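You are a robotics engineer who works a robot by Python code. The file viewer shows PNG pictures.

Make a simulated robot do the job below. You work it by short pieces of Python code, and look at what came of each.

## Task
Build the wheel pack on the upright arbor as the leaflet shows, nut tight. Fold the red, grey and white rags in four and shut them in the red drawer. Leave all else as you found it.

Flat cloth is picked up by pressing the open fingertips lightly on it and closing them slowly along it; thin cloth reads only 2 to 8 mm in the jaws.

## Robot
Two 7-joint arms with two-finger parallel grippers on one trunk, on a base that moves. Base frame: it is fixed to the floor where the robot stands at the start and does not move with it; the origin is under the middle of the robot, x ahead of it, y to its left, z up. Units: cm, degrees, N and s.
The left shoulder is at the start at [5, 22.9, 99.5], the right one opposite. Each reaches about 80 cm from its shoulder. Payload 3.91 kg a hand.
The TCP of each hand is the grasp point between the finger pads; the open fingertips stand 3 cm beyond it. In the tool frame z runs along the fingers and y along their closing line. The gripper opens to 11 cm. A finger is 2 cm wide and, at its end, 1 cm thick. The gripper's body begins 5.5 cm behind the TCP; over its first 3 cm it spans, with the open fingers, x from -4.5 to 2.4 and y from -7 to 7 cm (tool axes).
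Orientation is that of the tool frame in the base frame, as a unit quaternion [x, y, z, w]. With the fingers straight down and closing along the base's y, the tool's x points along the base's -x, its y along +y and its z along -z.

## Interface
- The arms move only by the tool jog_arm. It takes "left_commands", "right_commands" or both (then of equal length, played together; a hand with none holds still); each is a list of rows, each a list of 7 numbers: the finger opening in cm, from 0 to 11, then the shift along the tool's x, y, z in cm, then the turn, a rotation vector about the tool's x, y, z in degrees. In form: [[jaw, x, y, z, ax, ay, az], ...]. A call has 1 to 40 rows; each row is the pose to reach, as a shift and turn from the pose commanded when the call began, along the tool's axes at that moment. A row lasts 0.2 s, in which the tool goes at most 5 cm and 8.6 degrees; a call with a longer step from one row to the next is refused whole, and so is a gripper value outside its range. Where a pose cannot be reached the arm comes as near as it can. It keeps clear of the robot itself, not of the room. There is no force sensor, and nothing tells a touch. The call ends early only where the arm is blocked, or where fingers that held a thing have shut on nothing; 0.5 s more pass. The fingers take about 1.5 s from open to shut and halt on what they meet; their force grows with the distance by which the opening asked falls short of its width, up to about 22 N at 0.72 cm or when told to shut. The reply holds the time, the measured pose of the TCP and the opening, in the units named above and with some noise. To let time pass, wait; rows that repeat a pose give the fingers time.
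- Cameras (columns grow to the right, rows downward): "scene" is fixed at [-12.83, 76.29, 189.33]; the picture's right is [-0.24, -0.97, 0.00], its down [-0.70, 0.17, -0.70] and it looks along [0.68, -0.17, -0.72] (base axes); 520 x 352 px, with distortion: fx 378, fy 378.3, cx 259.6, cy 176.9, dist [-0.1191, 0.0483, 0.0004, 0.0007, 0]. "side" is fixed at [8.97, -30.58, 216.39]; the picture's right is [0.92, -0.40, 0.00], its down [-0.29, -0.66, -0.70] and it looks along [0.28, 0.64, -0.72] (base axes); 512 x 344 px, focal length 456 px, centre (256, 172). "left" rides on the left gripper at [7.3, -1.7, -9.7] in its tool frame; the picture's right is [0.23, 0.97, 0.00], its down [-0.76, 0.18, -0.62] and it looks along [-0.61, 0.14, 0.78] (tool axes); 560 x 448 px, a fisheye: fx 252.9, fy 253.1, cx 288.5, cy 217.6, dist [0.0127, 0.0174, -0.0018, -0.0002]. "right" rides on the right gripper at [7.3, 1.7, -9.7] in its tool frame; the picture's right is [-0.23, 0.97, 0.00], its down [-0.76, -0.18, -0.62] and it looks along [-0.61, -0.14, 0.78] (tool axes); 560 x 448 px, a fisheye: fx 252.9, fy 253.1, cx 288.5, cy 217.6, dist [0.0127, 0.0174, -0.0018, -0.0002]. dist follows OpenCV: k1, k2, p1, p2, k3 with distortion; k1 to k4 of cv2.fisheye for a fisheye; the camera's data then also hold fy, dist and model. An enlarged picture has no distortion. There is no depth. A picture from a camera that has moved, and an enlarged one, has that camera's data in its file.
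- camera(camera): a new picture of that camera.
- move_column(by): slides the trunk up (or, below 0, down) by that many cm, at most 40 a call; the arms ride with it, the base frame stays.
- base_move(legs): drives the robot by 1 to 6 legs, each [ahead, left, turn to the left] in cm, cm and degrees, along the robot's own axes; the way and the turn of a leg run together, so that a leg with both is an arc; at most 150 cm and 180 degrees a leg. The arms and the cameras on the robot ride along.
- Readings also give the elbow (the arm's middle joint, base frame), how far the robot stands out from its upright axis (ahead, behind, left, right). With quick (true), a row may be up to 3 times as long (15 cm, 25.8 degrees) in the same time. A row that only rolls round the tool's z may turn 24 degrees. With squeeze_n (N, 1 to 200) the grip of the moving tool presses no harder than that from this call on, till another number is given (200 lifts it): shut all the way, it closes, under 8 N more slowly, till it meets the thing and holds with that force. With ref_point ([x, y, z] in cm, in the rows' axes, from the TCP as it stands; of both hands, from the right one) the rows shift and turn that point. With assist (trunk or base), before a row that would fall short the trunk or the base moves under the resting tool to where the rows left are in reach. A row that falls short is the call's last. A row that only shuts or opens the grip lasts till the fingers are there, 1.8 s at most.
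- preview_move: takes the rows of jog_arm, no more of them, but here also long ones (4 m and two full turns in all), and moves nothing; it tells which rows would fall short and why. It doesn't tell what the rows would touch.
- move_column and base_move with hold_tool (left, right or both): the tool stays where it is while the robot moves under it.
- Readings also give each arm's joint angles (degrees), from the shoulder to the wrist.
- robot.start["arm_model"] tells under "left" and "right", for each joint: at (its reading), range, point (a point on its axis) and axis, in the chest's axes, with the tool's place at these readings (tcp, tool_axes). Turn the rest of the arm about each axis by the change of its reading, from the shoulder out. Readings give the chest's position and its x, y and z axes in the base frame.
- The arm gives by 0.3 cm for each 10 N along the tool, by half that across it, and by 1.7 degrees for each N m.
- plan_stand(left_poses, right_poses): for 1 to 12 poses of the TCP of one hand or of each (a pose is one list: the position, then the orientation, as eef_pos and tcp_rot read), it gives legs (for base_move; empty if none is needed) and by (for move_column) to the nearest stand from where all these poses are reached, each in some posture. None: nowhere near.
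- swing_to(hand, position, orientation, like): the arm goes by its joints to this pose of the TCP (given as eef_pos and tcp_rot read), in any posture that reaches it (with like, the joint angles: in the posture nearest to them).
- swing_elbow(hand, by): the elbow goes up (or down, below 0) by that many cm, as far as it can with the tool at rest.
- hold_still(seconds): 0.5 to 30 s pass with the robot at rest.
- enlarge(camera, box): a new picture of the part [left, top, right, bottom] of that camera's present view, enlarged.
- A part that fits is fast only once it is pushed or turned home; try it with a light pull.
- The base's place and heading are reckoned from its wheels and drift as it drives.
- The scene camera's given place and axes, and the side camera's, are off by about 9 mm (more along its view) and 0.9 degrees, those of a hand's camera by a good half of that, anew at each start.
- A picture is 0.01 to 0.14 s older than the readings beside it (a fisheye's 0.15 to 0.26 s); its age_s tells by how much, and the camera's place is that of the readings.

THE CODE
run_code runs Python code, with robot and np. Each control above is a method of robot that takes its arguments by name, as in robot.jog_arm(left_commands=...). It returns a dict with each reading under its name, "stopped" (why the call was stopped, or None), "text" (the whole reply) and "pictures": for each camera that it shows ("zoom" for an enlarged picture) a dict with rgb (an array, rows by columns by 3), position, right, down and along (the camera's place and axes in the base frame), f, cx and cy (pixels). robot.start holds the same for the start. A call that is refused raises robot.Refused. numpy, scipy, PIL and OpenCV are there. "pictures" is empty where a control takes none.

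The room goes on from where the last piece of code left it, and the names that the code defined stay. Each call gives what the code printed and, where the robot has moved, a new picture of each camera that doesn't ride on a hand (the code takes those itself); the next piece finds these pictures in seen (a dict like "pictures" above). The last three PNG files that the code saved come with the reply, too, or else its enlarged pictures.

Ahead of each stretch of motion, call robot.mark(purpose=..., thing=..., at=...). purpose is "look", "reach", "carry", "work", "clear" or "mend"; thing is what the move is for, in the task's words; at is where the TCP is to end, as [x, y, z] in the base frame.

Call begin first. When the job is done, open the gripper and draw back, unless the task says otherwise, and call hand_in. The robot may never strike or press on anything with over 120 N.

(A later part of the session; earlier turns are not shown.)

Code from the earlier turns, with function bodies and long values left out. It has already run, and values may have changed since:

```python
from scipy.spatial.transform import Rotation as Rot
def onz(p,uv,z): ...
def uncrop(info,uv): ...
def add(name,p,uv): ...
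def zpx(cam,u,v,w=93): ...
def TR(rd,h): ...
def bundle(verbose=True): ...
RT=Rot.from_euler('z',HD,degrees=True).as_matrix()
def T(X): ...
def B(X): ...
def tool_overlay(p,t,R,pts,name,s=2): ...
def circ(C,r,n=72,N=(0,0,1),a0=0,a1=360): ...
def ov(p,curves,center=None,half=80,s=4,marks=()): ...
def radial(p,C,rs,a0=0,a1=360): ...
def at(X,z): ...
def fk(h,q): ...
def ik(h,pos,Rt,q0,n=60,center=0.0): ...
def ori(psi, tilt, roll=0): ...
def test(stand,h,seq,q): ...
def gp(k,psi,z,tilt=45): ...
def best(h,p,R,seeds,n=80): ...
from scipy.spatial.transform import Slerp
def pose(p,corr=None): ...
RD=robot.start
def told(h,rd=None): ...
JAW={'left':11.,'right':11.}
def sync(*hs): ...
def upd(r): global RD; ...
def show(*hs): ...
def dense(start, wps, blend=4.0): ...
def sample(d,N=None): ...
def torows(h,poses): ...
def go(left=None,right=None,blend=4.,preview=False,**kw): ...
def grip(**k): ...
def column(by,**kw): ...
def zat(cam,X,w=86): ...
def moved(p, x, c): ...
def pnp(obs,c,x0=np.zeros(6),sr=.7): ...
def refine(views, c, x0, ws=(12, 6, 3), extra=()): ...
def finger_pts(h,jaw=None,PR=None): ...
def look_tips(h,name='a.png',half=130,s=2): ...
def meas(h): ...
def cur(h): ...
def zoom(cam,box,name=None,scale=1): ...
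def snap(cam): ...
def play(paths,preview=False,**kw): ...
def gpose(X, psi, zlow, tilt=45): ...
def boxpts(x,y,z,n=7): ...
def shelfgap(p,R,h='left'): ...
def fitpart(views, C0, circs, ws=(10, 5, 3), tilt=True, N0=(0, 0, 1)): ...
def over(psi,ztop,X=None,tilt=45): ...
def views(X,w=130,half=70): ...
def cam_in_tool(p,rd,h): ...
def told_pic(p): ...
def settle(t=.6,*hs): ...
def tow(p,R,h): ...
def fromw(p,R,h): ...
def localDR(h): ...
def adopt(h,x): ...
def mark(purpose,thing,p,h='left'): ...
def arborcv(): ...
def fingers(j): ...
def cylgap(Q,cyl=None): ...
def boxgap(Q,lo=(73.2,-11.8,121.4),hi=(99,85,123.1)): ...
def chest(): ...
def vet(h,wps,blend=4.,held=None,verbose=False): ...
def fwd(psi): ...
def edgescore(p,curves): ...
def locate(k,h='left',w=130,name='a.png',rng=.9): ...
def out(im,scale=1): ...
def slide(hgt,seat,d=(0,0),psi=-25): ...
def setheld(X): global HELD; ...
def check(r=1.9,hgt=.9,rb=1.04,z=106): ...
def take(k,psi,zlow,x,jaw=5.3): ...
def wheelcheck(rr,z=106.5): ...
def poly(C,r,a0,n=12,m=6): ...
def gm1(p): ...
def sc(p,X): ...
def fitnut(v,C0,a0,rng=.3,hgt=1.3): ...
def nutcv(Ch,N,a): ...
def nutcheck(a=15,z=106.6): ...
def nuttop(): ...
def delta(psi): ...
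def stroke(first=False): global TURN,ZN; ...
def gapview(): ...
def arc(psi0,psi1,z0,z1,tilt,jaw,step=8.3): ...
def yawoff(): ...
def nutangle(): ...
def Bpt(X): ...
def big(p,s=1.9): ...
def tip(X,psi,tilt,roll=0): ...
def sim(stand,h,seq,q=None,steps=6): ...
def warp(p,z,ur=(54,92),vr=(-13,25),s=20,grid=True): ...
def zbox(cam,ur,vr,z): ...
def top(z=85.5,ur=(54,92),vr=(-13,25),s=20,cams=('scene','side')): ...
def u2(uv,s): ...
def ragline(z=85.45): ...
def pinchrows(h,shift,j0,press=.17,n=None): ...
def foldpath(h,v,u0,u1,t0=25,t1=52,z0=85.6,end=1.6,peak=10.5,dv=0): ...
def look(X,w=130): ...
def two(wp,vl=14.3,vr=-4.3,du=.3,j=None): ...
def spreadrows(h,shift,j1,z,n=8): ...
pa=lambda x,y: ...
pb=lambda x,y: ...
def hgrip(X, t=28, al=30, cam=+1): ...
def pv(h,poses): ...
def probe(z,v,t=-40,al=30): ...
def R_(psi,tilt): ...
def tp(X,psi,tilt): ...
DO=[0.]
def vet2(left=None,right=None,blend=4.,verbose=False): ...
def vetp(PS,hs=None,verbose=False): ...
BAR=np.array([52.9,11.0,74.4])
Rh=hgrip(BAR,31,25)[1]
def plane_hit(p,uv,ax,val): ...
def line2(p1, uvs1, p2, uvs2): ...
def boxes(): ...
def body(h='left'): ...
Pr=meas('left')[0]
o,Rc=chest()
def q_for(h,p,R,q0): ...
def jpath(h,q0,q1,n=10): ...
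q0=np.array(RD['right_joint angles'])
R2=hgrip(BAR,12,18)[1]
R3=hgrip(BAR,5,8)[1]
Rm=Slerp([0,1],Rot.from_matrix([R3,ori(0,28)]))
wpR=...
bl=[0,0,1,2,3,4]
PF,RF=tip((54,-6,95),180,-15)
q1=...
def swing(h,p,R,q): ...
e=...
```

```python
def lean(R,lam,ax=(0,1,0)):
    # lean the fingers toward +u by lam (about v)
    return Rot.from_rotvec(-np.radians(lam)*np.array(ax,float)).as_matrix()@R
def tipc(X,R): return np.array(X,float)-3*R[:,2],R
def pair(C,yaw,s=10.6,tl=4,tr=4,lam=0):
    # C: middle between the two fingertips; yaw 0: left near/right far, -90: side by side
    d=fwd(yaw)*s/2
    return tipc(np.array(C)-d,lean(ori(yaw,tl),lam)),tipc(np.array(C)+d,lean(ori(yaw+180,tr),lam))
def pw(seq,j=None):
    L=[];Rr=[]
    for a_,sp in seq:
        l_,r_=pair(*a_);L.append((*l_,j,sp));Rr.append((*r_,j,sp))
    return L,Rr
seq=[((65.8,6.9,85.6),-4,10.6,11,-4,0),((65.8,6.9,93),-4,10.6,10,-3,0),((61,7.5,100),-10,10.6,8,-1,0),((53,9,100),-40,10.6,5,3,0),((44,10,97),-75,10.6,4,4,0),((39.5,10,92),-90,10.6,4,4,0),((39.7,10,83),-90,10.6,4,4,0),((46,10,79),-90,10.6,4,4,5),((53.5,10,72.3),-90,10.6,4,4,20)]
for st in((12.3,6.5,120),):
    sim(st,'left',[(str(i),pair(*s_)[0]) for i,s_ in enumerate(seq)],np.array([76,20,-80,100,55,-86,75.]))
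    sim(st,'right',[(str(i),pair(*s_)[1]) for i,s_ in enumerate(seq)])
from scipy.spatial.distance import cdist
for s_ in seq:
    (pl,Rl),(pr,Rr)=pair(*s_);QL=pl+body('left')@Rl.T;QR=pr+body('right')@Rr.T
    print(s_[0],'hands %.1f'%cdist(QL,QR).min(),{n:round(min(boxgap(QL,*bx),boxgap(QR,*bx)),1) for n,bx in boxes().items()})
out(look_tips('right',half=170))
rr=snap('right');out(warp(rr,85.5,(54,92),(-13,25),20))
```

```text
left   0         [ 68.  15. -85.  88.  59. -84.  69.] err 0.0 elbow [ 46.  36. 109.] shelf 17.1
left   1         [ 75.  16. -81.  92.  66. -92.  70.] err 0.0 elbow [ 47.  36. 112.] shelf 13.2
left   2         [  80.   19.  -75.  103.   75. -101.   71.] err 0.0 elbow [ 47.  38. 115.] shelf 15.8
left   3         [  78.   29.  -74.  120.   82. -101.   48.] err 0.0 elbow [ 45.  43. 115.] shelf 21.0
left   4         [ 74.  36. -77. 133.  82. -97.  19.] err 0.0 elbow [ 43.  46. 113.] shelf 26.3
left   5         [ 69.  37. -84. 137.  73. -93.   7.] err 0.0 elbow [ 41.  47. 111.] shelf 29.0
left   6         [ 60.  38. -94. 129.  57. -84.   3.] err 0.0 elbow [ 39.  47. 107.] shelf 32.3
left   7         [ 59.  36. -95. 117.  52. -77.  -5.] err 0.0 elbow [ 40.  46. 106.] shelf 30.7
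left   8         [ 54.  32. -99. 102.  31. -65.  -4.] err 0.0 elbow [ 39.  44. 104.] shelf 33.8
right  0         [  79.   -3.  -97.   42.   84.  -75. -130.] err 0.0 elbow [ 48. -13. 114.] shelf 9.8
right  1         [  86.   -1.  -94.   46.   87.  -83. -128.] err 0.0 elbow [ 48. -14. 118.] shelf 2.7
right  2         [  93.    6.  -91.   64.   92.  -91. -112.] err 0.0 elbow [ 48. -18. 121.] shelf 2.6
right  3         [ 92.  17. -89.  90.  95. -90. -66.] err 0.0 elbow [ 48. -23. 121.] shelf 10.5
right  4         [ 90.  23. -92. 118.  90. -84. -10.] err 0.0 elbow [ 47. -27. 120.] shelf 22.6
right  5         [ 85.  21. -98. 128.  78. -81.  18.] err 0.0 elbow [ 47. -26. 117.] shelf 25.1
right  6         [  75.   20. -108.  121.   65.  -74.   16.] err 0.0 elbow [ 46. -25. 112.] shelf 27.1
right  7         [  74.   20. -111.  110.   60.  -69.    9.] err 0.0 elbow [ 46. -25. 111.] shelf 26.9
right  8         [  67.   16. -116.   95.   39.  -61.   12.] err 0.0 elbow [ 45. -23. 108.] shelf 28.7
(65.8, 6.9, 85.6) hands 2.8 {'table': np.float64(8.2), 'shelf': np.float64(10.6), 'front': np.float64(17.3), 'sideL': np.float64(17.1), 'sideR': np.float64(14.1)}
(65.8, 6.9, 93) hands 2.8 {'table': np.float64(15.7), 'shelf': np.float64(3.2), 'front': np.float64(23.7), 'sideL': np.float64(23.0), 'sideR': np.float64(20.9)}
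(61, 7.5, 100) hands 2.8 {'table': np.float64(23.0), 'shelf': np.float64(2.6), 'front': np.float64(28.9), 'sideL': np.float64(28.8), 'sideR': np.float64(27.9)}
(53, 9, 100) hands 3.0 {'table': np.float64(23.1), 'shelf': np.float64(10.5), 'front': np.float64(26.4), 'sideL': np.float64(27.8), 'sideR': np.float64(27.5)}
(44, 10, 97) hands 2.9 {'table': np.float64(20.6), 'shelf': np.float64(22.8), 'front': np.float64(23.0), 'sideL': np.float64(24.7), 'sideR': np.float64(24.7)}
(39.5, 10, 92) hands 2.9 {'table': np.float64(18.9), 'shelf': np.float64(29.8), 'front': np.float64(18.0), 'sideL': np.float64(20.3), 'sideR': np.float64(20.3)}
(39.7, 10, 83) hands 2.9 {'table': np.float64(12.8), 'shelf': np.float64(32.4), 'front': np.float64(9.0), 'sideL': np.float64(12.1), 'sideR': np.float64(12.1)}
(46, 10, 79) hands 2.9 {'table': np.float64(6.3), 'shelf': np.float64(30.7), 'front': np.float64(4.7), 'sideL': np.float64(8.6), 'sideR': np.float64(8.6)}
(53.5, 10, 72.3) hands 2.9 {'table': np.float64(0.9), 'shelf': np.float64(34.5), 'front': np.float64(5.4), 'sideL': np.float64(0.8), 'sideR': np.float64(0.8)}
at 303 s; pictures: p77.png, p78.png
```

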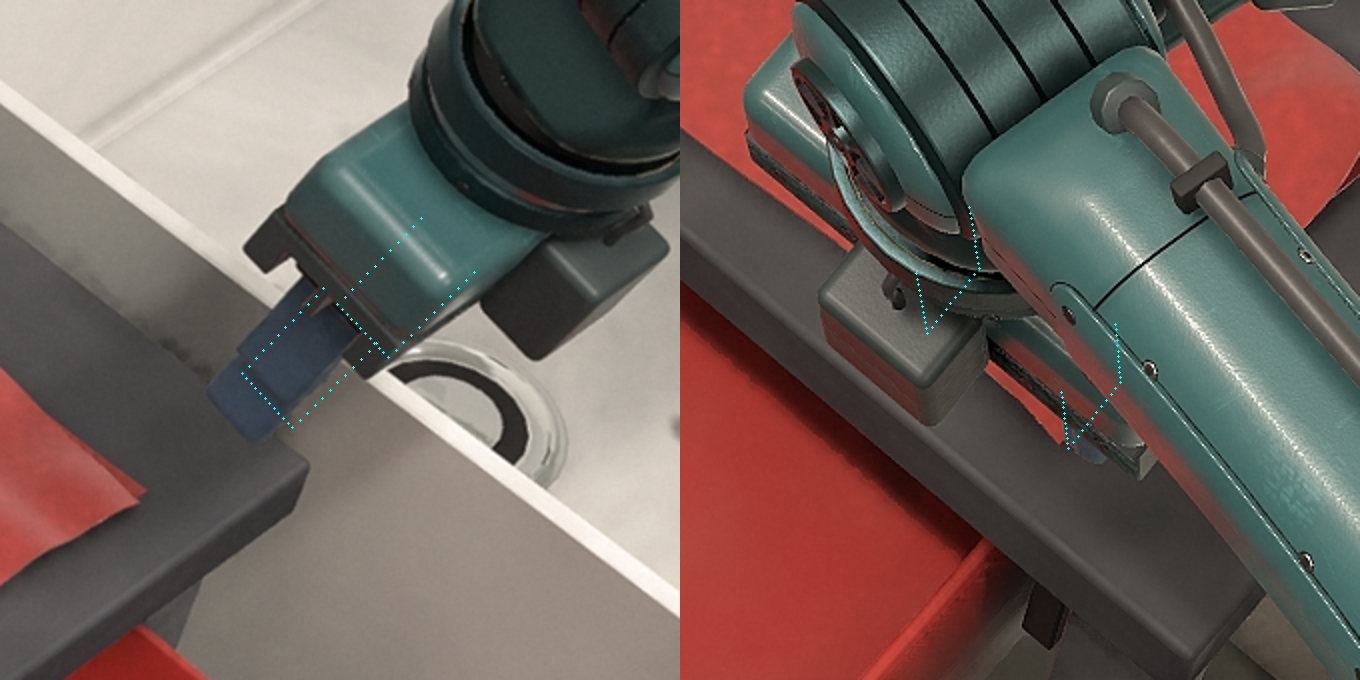

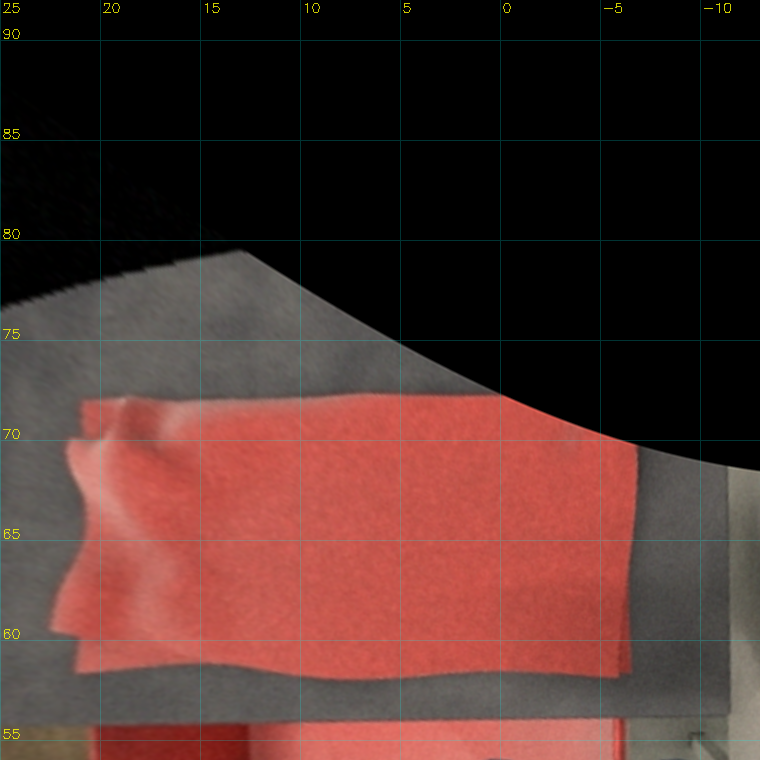

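```python
adopt('right',[.5,0,0])
(pl,Rl),(pr,Rr)=pair((65.8-4.3,6.9,90.5),-4,10.6,11,-4,0)
Rm=Slerp([0,1],Rot.from_matrix([R3,Rl]))
wL=wpR[2:5]+[(np.array([42,10,91.5]),Rm(.5).as_matrix(),3.6,4),(pl+[-4,0,.7],Rl,3.6,3),(pl,Rl,3.6,2)]
wR=[(pr+[1,-5,2.5],Rr,3.6,4),(pr,Rr,3.6,2)]
# the right hand gets there first
dl=dense((*cur('left'),JAW['left']),wL,[1,2,3,4,2]);dr=dense((*cur('right'),JAW['right']),wR,3)
PL=sample(dl);PRr=sample(dr,int(len(PL)*.6));PRr+= [PRr[-1]]*(len(PL)-len(PRr))
vetp({'left':PL,'right':PRr});play({'left':PL,'right':PRr},preview=True)
def pv2(poses):
    return robot.preview_move(left_commands=torows('left',[(*p_[0],3) for p_ in poses]),right_commands=torows('right',[(*p_[1],3) for p_ in poses]))['text']
pre=[((w[0],w[1]),(pr+[1,0,0],Rr)) for w in wL]
sh=lambda s_:((s_[0][0]-4.3,)+tuple(s_[0][1:]),)+tuple(s_[1:])
print(pv2(pre+[pair(*sh(s_)) for s_ in seq]))
```

```text
left 25 rows {'ik': (-0.0, 24), 'front': (2.5, 0), 'front.f': (0.5, 6)} q range [  50.   18. -126.   92.  -16.  -87.   23.] [ 77.  35. -88. 134.  67. -64.  79.]
right 25 rows {'ik': (-0.0, 24)} q range [  84.   -1.  -98.   48.   74.  -81. -127.] [  91.   36.  -95.  110.   87.  -79. -104.]
hand-hand 1.3 at row 24
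every row is in reach
every row is in reach
at 303 s; pictures: scene, side
```

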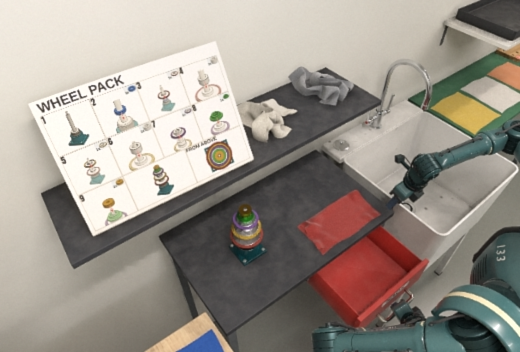

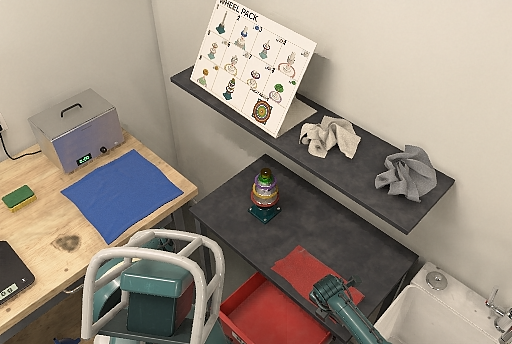

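```python
print(pv2(pre+[pair((61.5,6.9,90),-4,s_,11,-4,0) for s_ in(10.6,10,9.5,9,8.5,8,7,6)]))
(pl,Rl),(pr,Rr)=pair((65.8-4.3,6.9,90.5),-4,10.6,17,-4,0)
Rm=Slerp([0,1],Rot.from_matrix([R3,Rl]))
wL=wpR[2:5]+[(np.array([42,10,91.5]),Rm(.5).as_matrix(),3.6,4),(pl+[-4,0,.7],Rl,3.6,3),(pl,Rl,3.6,2)]
wL[0]=(wL[0][0]+[-.2,0,0],)+wL[0][1:];wL[1]=(wL[1][0]+[-.3,0,0],)+wL[1][1:]
dl=dense((*cur('left'),JAW['left']),wL,[1,2,3,4,2]);PL=sample(dl);PRr=sample(dr,int(len(PL)*.6));PRr+= [PRr[-1]]*(len(PL)-len(PRr))
vetp({'left':PL,'right':PRr})
mark('reach','red rag',pl)
ok=play({'left':PL,'right':PRr});show('left','right')
if ok:
    mark('reach','red rag',pl+[4.3,0,0])
    r=robot.base_move(legs=[[4.3,0,0]]);upd(r);sync();show('left','right');o,Rc=chest();print(o,r['text'][-300:])
l=snap('left');rr=snap('right')
out([warp(p,85.5,(50,80),(-13,25),20) for p in(l,rr)])
look((65,7,95),130)
```

```text
every row is in reach
left 25 rows {'ik': (-0.0, 24), 'front': (2.5, 0), 'front.f': (0.6, 6)} q range [  50.   19. -126.   97.  -16.  -88.   23.] [ 76.  35. -88. 134.  59. -65.  82.]
right 25 rows {'ik': (-0.0, 24)} q range [  84.   -1.  -98.   48.   74.  -81. -127.] [  91.   36.  -95.  110.   87.  -79. -104.]
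hand-hand 3.1 at row 24
left t=309.0 at [55.33  7.37 93.38] off [-0.01  0.03  0.01] rot off [ 0.23  0.01 -0.22] jaw 3.43 q [  54.   13.  -62.   97.   40. -102.   62.] elbow [ 38.  35. 103.]
right t=309.0 at [66.57  6.43 93.36] off [-0.01 -0.12 -0.13] rot off [ 0.02 -0.07 -0.24] jaw 3.58 q [  84.   -1.  -94.   48.   84.  -81. -126.] elbow [ 44. -14. 116.]
left t=310.4 at [59.61  7.25 93.36] off [0. 0. 0.] rot off [0. 0. 0.] jaw 3.43 q [  54.   13.  -63.   97.   39. -102.   62.] elbow [ 43.  35. 102.]
right t=310.4 at [70.95  6.42 93.44] off [0. 0. 0.] rot off [0. 0. 0.] jaw 3.58 q [  84.   -1.  -94.   48.   84.  -81. -126.] elbow [ 48. -14. 116.]
[ 12.3    6.52 119.83]  84.3, -80.6, -125.9]
right_elbow: [49.69, 5.91, 116.2]
trunk travel left (down, up): [-41.8, 8.5]
robot x, y, heading: [8.89, 10.92, 22.8]
stands out: [67.0, 30.0, 34.0, 30.0]
chest position: [8.79, 10.79, 119.83]
chest axes: [[0.921, 0.3897, 0.0004], [-0.3897, 0.921, 0.0], [-0.0004, -0.0002, 1.0]]
at 310 s; pictures: scene, side, p79.png, p80.png
```

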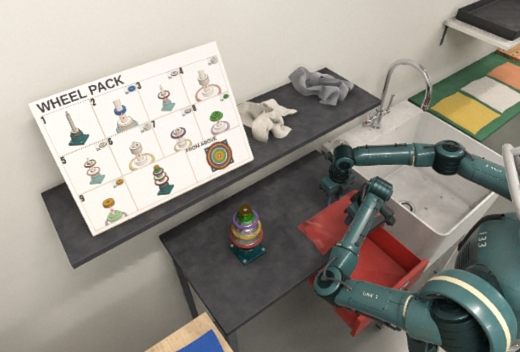

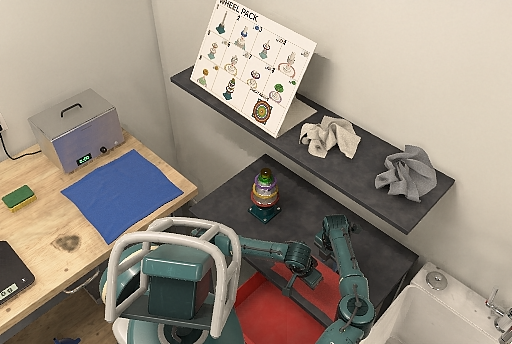

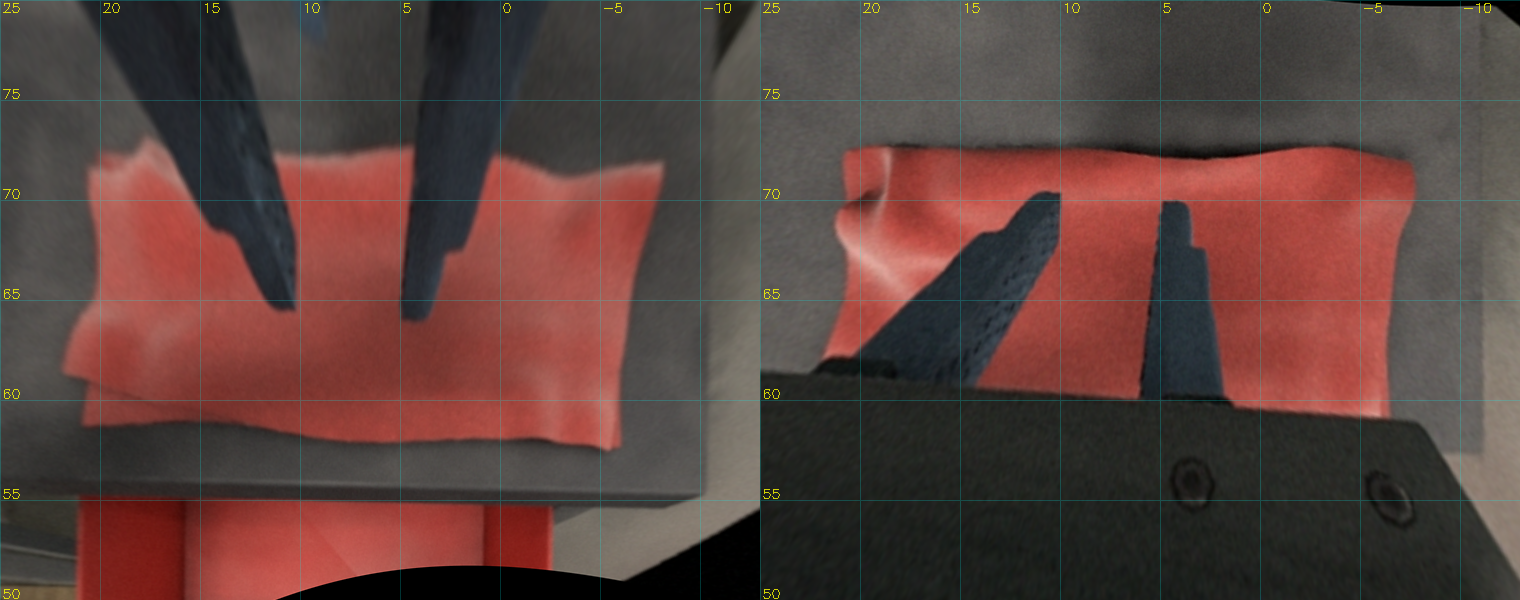

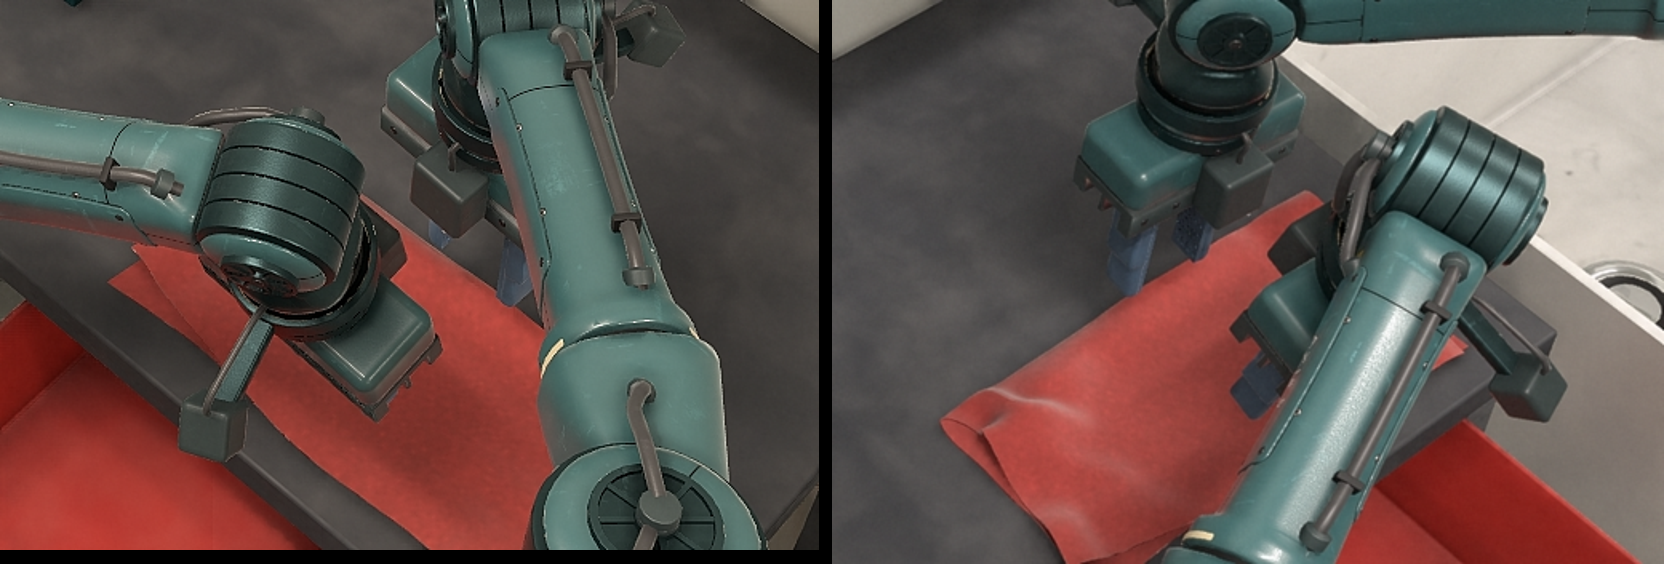

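```python
out(look_tips('left',half=110,s=2)+look_tips('right',half=110,s=2))
l=snap('left');rr=snap('right')
out([warp(p,85.3,(50,80),(-13,25),24) for p in(l,rr)])
```

```text
at 310 s; pictures: p81.png, p82.png
```

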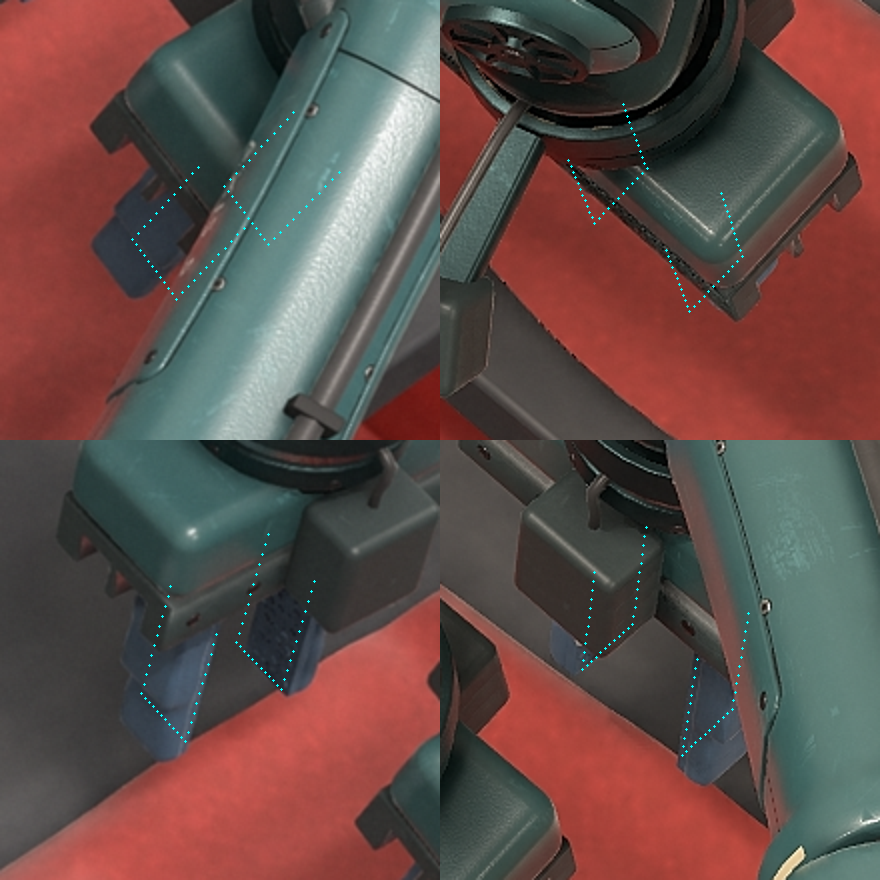

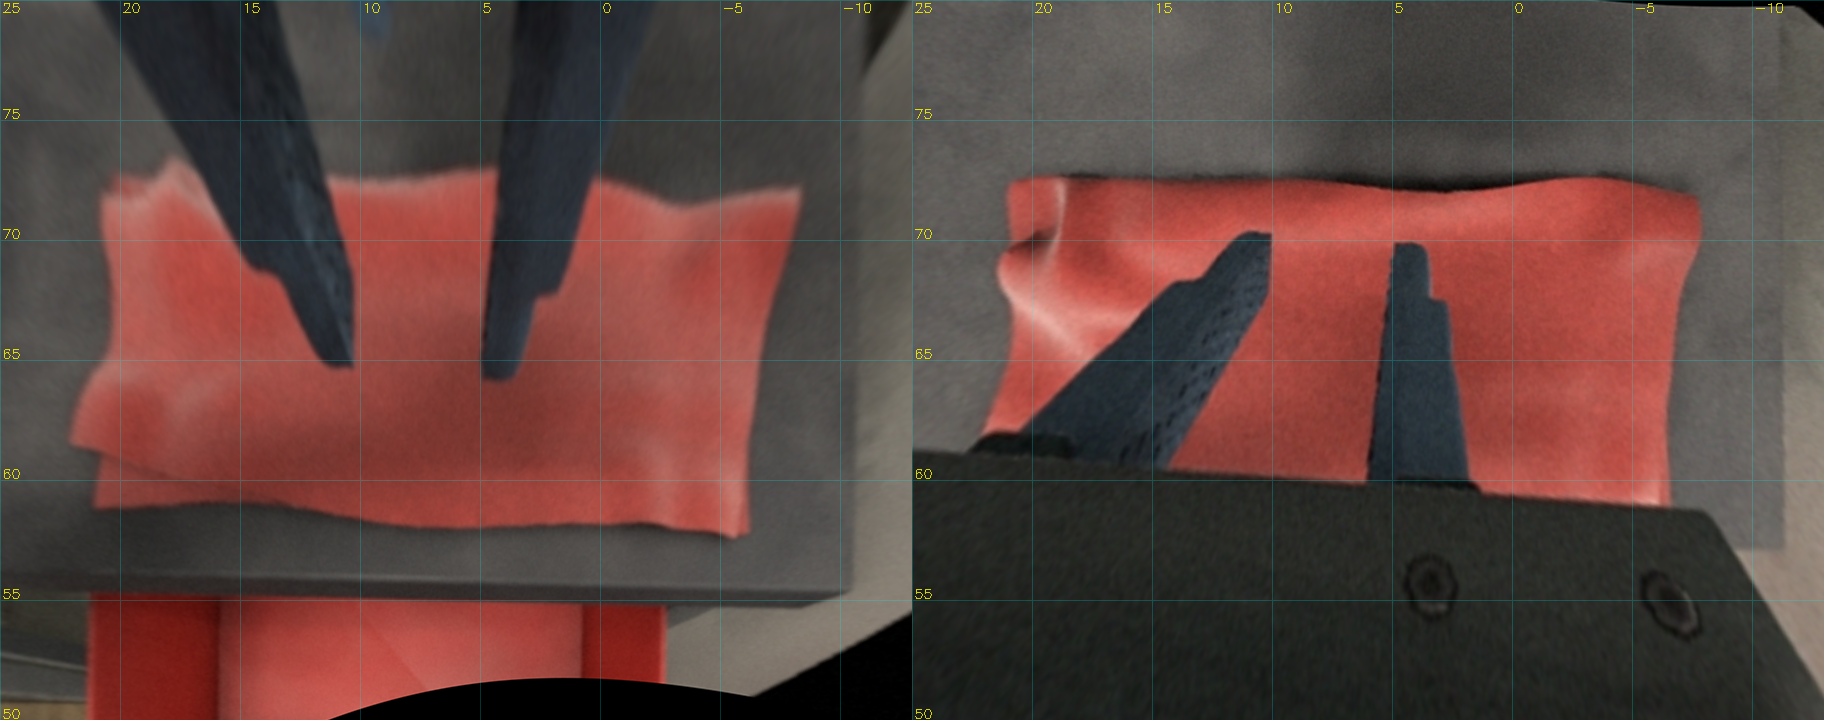

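```python
adopt('left',[.5,0,0])
def low(h,X,R):
    # TCP so that the tip's middle is over X and its lowest corner at X[2]
    return np.array(X,float)-3*R[:,2]+[0,0,abs(R[2,0])]
pl=low('left',(60.4,7.3,85.35),Rl);pr=low('right',(70.9,6.5,85.45),Rr)
mark('reach','red rag',pl)
go(left=[(pl+[0,0,.9],Rl,3.6,2),(pl,Rl,3.6,.5)],right=[(pr+[0,0,.9],Rr,3.6,2),(pr,Rr,3.6,.5)],blend=0)
```

```text
left t=311.6 at [59.56  7.33 88.55] off [ 0.04 -0.03  0.04] rot off [ 0.22 -0.11 -0.33] jaw 3.43 q [ 49.  14. -65.  96.  35. -96.  62.] elbow [ 41.  35. 101.]
right t=311.6 at [70.71  6.55 88.69] off [0.02 0.03 0.18] rot off [ 0.16  0.01 -0.23] jaw 3.55 q [  79.   -2.  -95.   45.   82.  -76. -127.] elbow [ 48. -13. 114.]
at 312 s; pictures: scene, side
```

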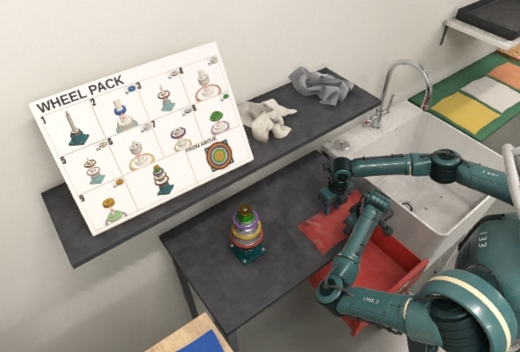

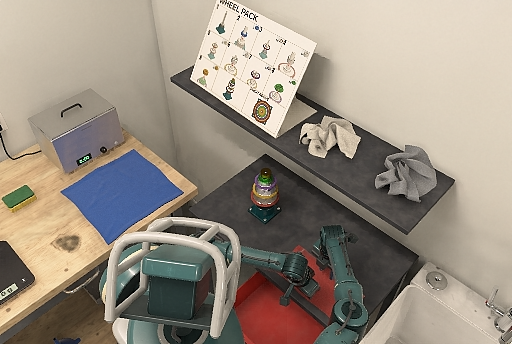

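```python
mark('work','red rag',pl)
play({'left':[(pl-[0,0,.2],Rl,3.6)]});show('left','right')
dz=(meas('left')[0]-cur('left')[0])[2]
if dz>.1:
    play({'left':pinchrows('left',(0,0),3.5,.2,9),'right':pinchrows('right',(0,0),3.5,.18,9)});show('left','right')
l=snap('left');rr=snap('right');out([big(l,1.7),big(rr,1.7)])
```

```text
left t=312.2 at [59.58  7.35 88.42] off [ 0.05 -0.01  0.11] rot off [ 0.31 -0.25 -0.32] jaw 3.43 q [ 49.  14. -65.  95.  35. -96.  62.] elbow [ 41.  35. 101.]
right t=312.2 at [70.71  6.55 88.69] off [0.02 0.04 0.18] rot off [ 0.16  0.01 -0.23] jaw 3.55 q [  79.   -2.  -95.   45.   82.  -76. -127.] elbow [ 48. -13. 114.]
left t=316.1 at [59.55  7.37 88.41] off [0.03 0.01 0.19] rot off [-0.08 -0.05  0.21] jaw 0.24 q [ 49.  14. -65.  95.  35. -96.  62.] elbow [ 41.  35. 100.]
right t=316.1 at [70.71  6.6  88.77] off [0.02 0.08 0.26] rot off [ 0.04  0.04 -0.01] jaw 0.77 q [  79.   -3.  -94.   44.   82.  -77. -127.] elbow [ 48. -13. 114.]
at 316 s; pictures: scene, side, p83.png
```

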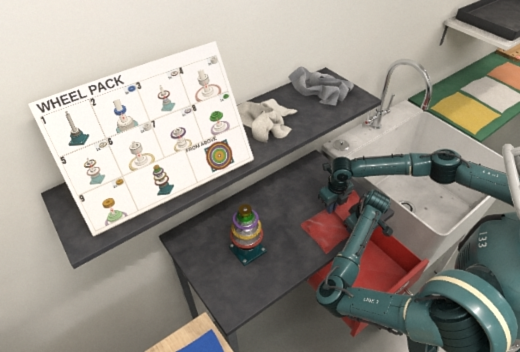

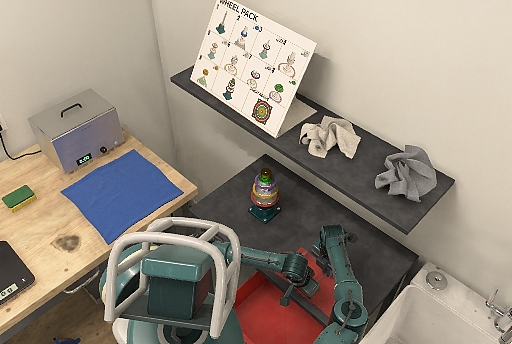

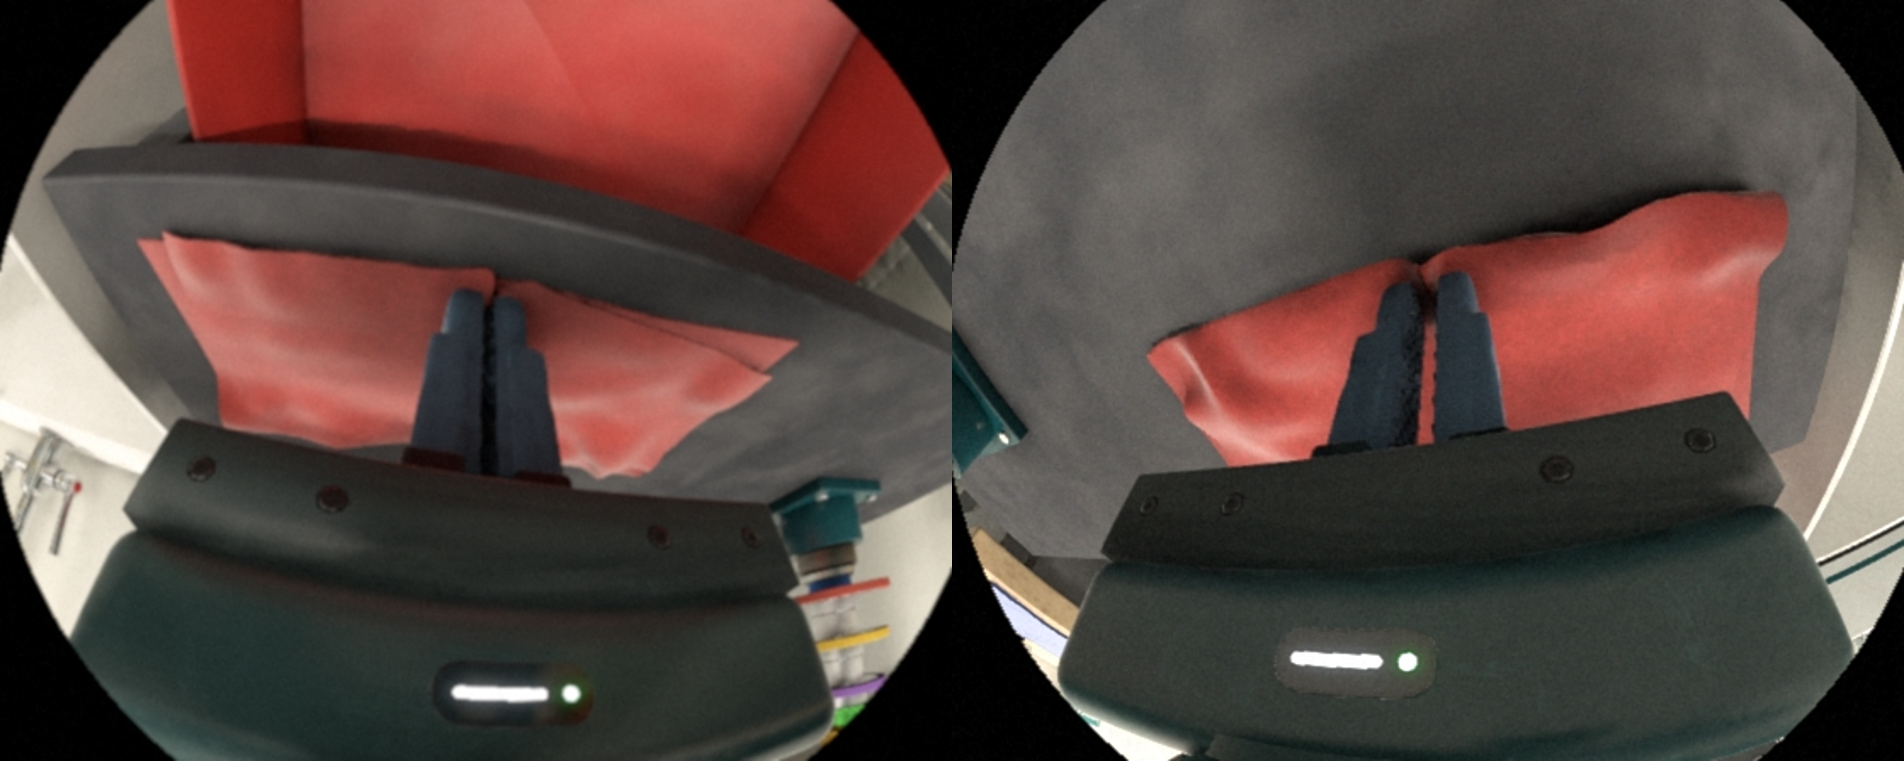

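```python
pl,Rl=cur('left');pr,Rr=cur('right')
go(left=[(pl+[0,0,4.2],Rl,0,1.6)],right=[(pr+[0,0,4.2],Rr,0,1.6)])
l=snap('left');rr=snap('right');out([big(l,1.7),big(rr,1.7)])
out([big(zpx('left',288,160,200),1.7),big(zpx('right',280,160,200),1.7)])
look((65,7,87),110)
```

```text
left t=317.4 at [59.58  7.35 92.4 ] off [ 0.05 -0.01 -0.02] rot off [-0.15  0.09  0.09] jaw 0.24 q [  52.   14.  -62.   98.   38. -101.   63.] elbow [ 42.  35. 102.]
right t=317.4 at [70.74  6.52 92.74] off [0.05 0.01 0.03] rot off [-0.04  0.18 -0.01] jaw 0.22 q [  82.   -1.  -92.   48.   82.  -81. -126.] elbow [ 48. -14. 116.]
at 317 s; pictures: scene, side, p84.png, p85.png, p86.png
```

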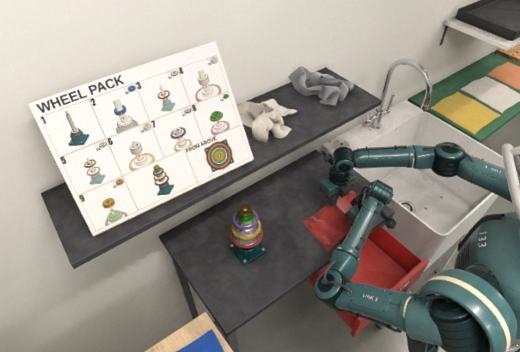

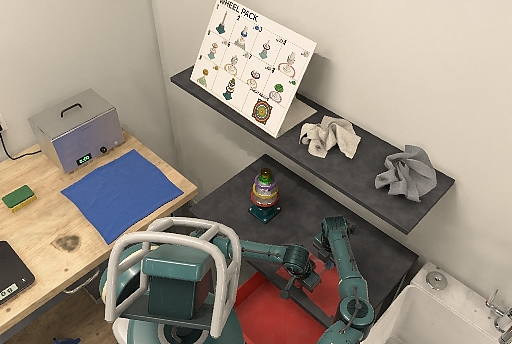

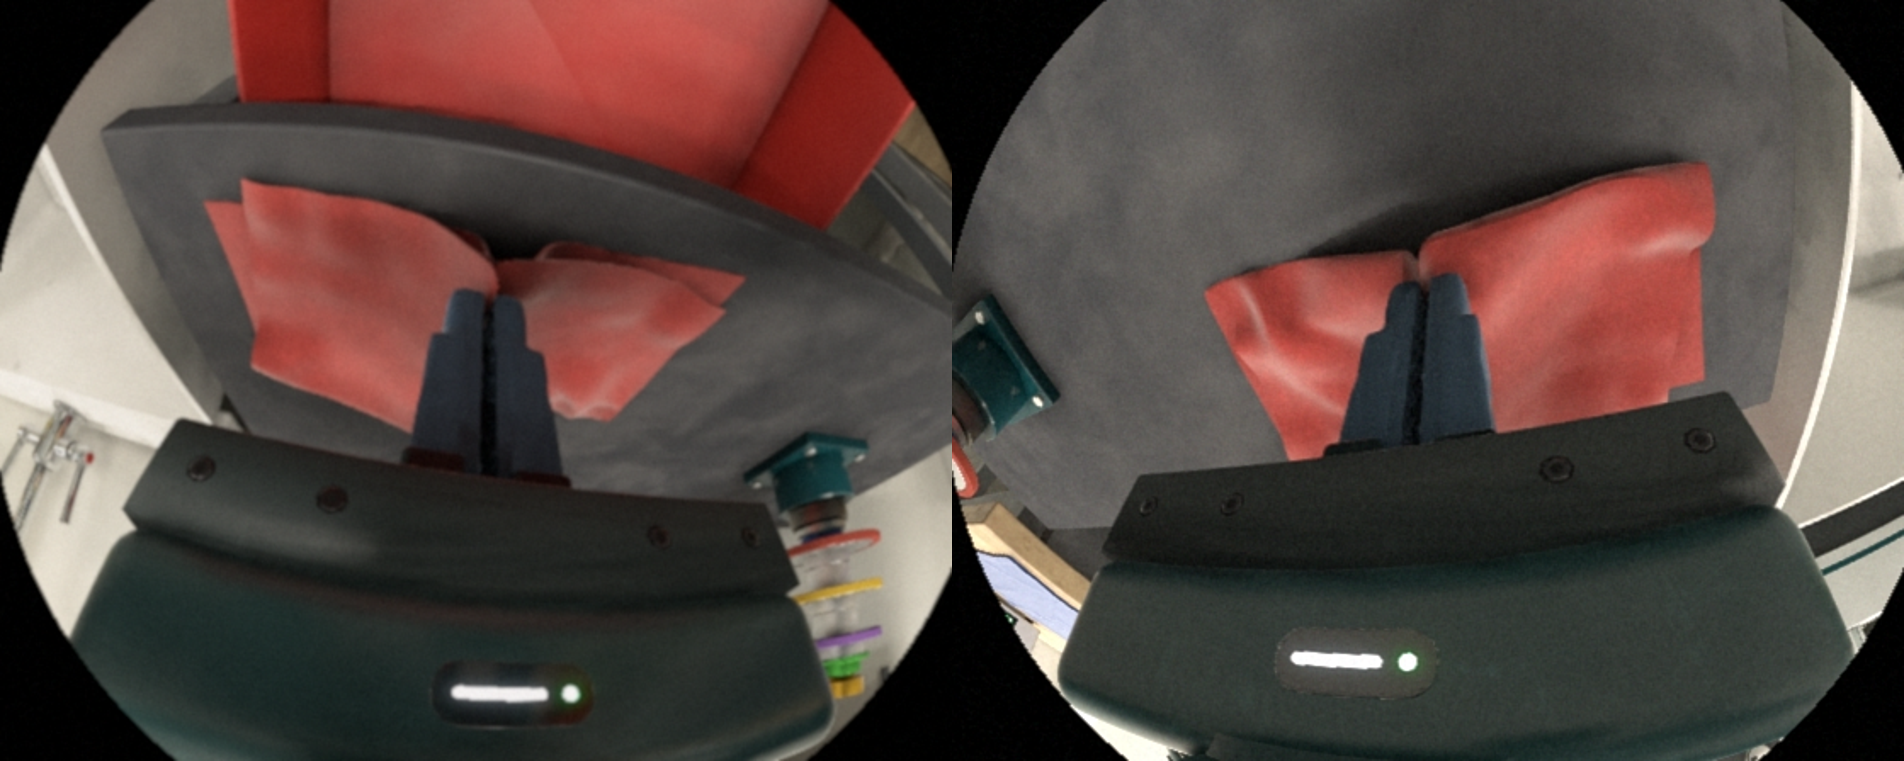

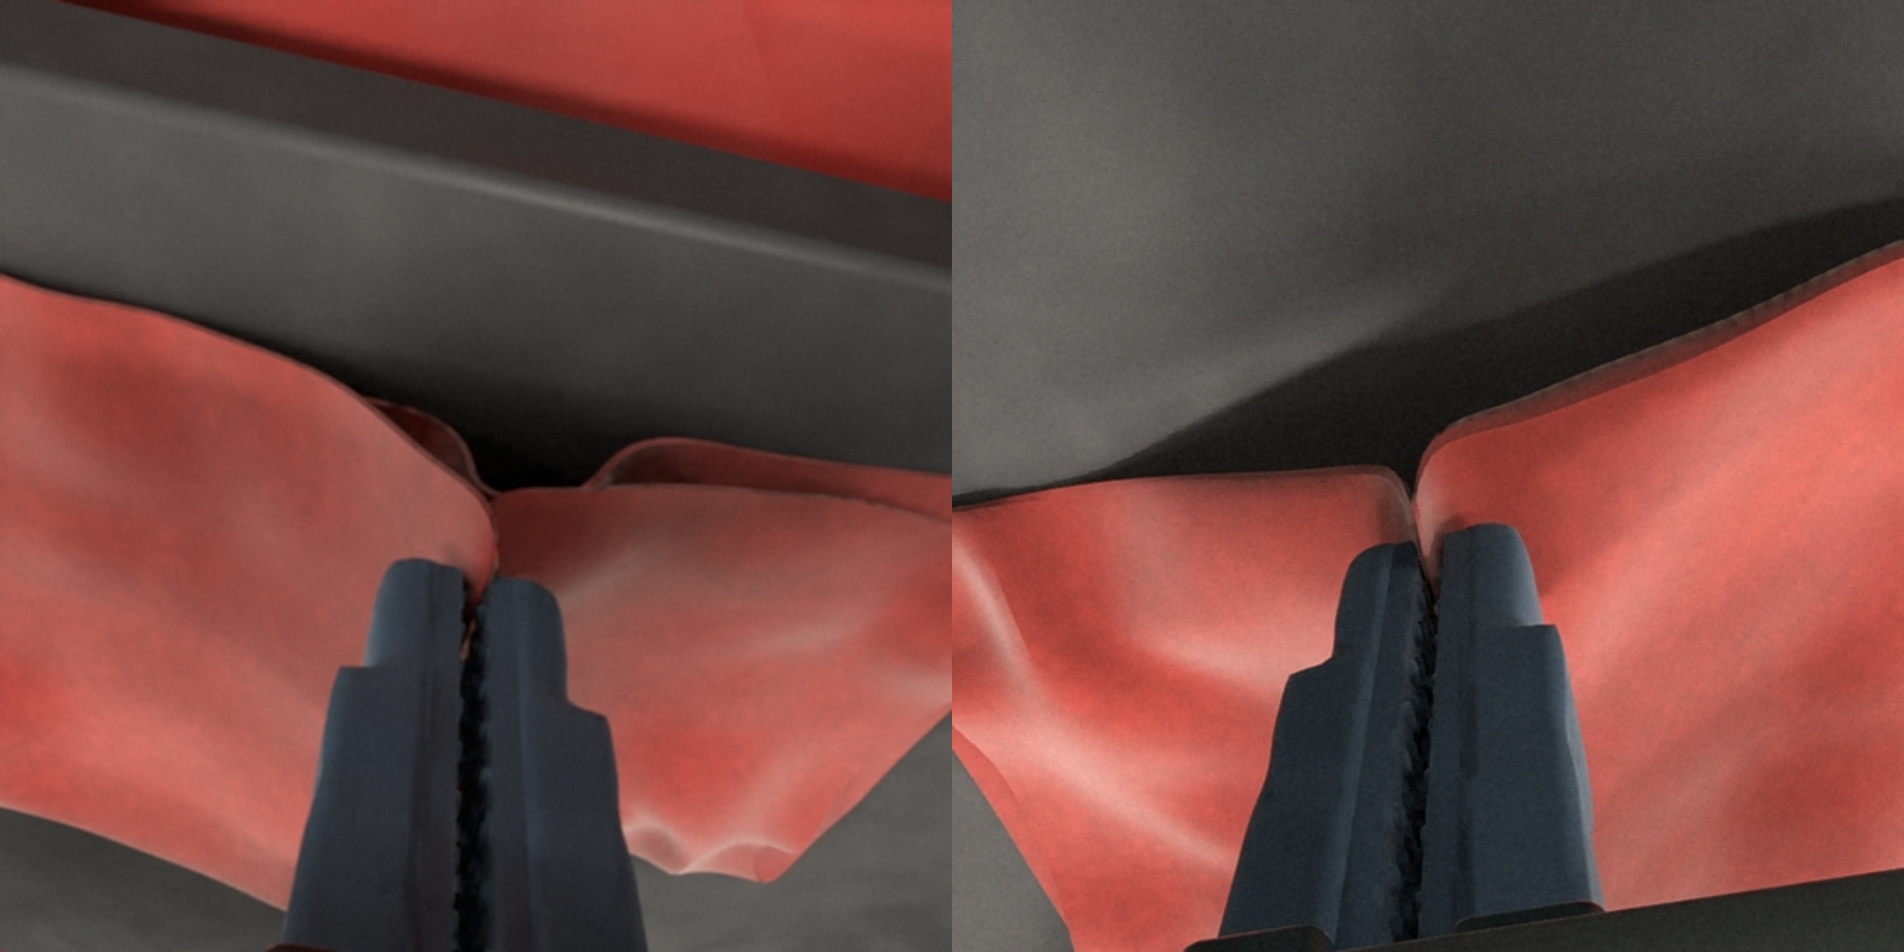

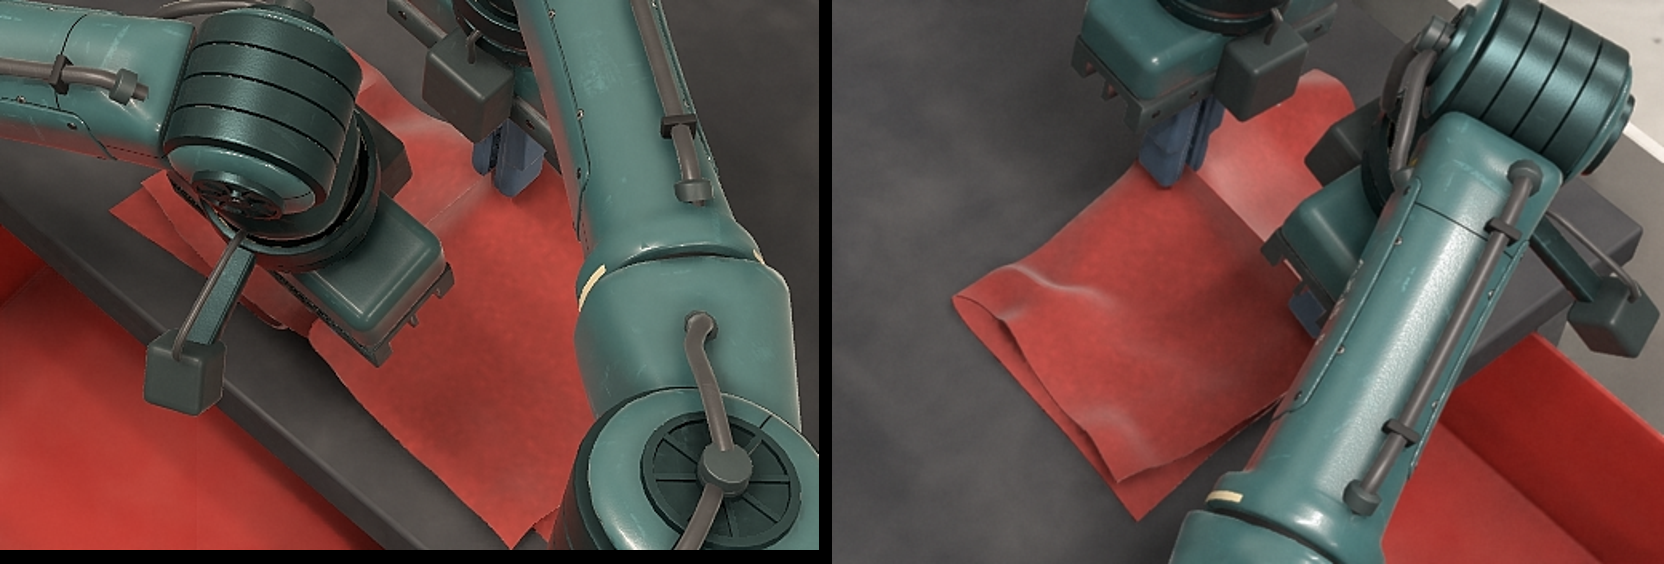

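```python
k7=lambda x,y,k=1.7:((x+.5)/k-.5,(y+.5)/k-.5)
c1=onz(l,k7(207,203),85.5);c2=onz(l,k7(744,276),85.5);print(c1,c2,np.linalg.norm(c1-c2))
z1=zpx('left',288,160,200)
for xy in((400,400),(440,420),(470,460),(485,492),(585,487),(610,460),(650,438),(720,442),(800,452)):
    print(xy,onz(z1,k7(*xy),85.5),plane_hit(z1,k7(*xy),0,59.5),plane_hit(z1,k7(*xy),0,60.5))
z2=zat('side',(59,8,87),50);z3=zpx('left',295,150,95)
out([big(z2,1.85),big(z3,1.6)])
```

```text
[59.64 -5.23 85.5 ] [59.16 18.53 85.5 ] 23.764147468136287
(400, 400) [59.8   5.93 85.5 ] [59.5   5.94 85.91] [60.5   5.89 84.56]
(440, 420) [60.05  6.59 85.5 ] [59.5   6.59 86.22] [60.5   6.6  84.91]
(470, 460) [60.73  7.18 85.5 ] [59.5   7.1  87.02] [60.5   7.16 85.79]
(485, 492) [61.35  7.52 85.5 ] [59.5   7.36 87.66] [60.5   7.45 86.49]
(585, 487) [60.9   9.16 85.5 ] [59.5   8.83 87.2 ] [60.5   9.07 85.98]
(610, 460) [60.27  9.43 85.5 ] [59.5   9.22 86.49] [60.5   9.49 85.2 ]
(650, 438) [59.72  9.94 85.5 ] [59.5   9.86 85.8 ] [60.5  10.2  84.44]
(720, 442) [59.58 11.04 85.5 ] [59.5  11.01 85.61] [60.5  11.47 84.23]
(800, 452) [59.51 12.35 85.5 ] [59.5  12.34 85.51] [60.5  12.93 84.13]
at 317 s; pictures: p87.png
```

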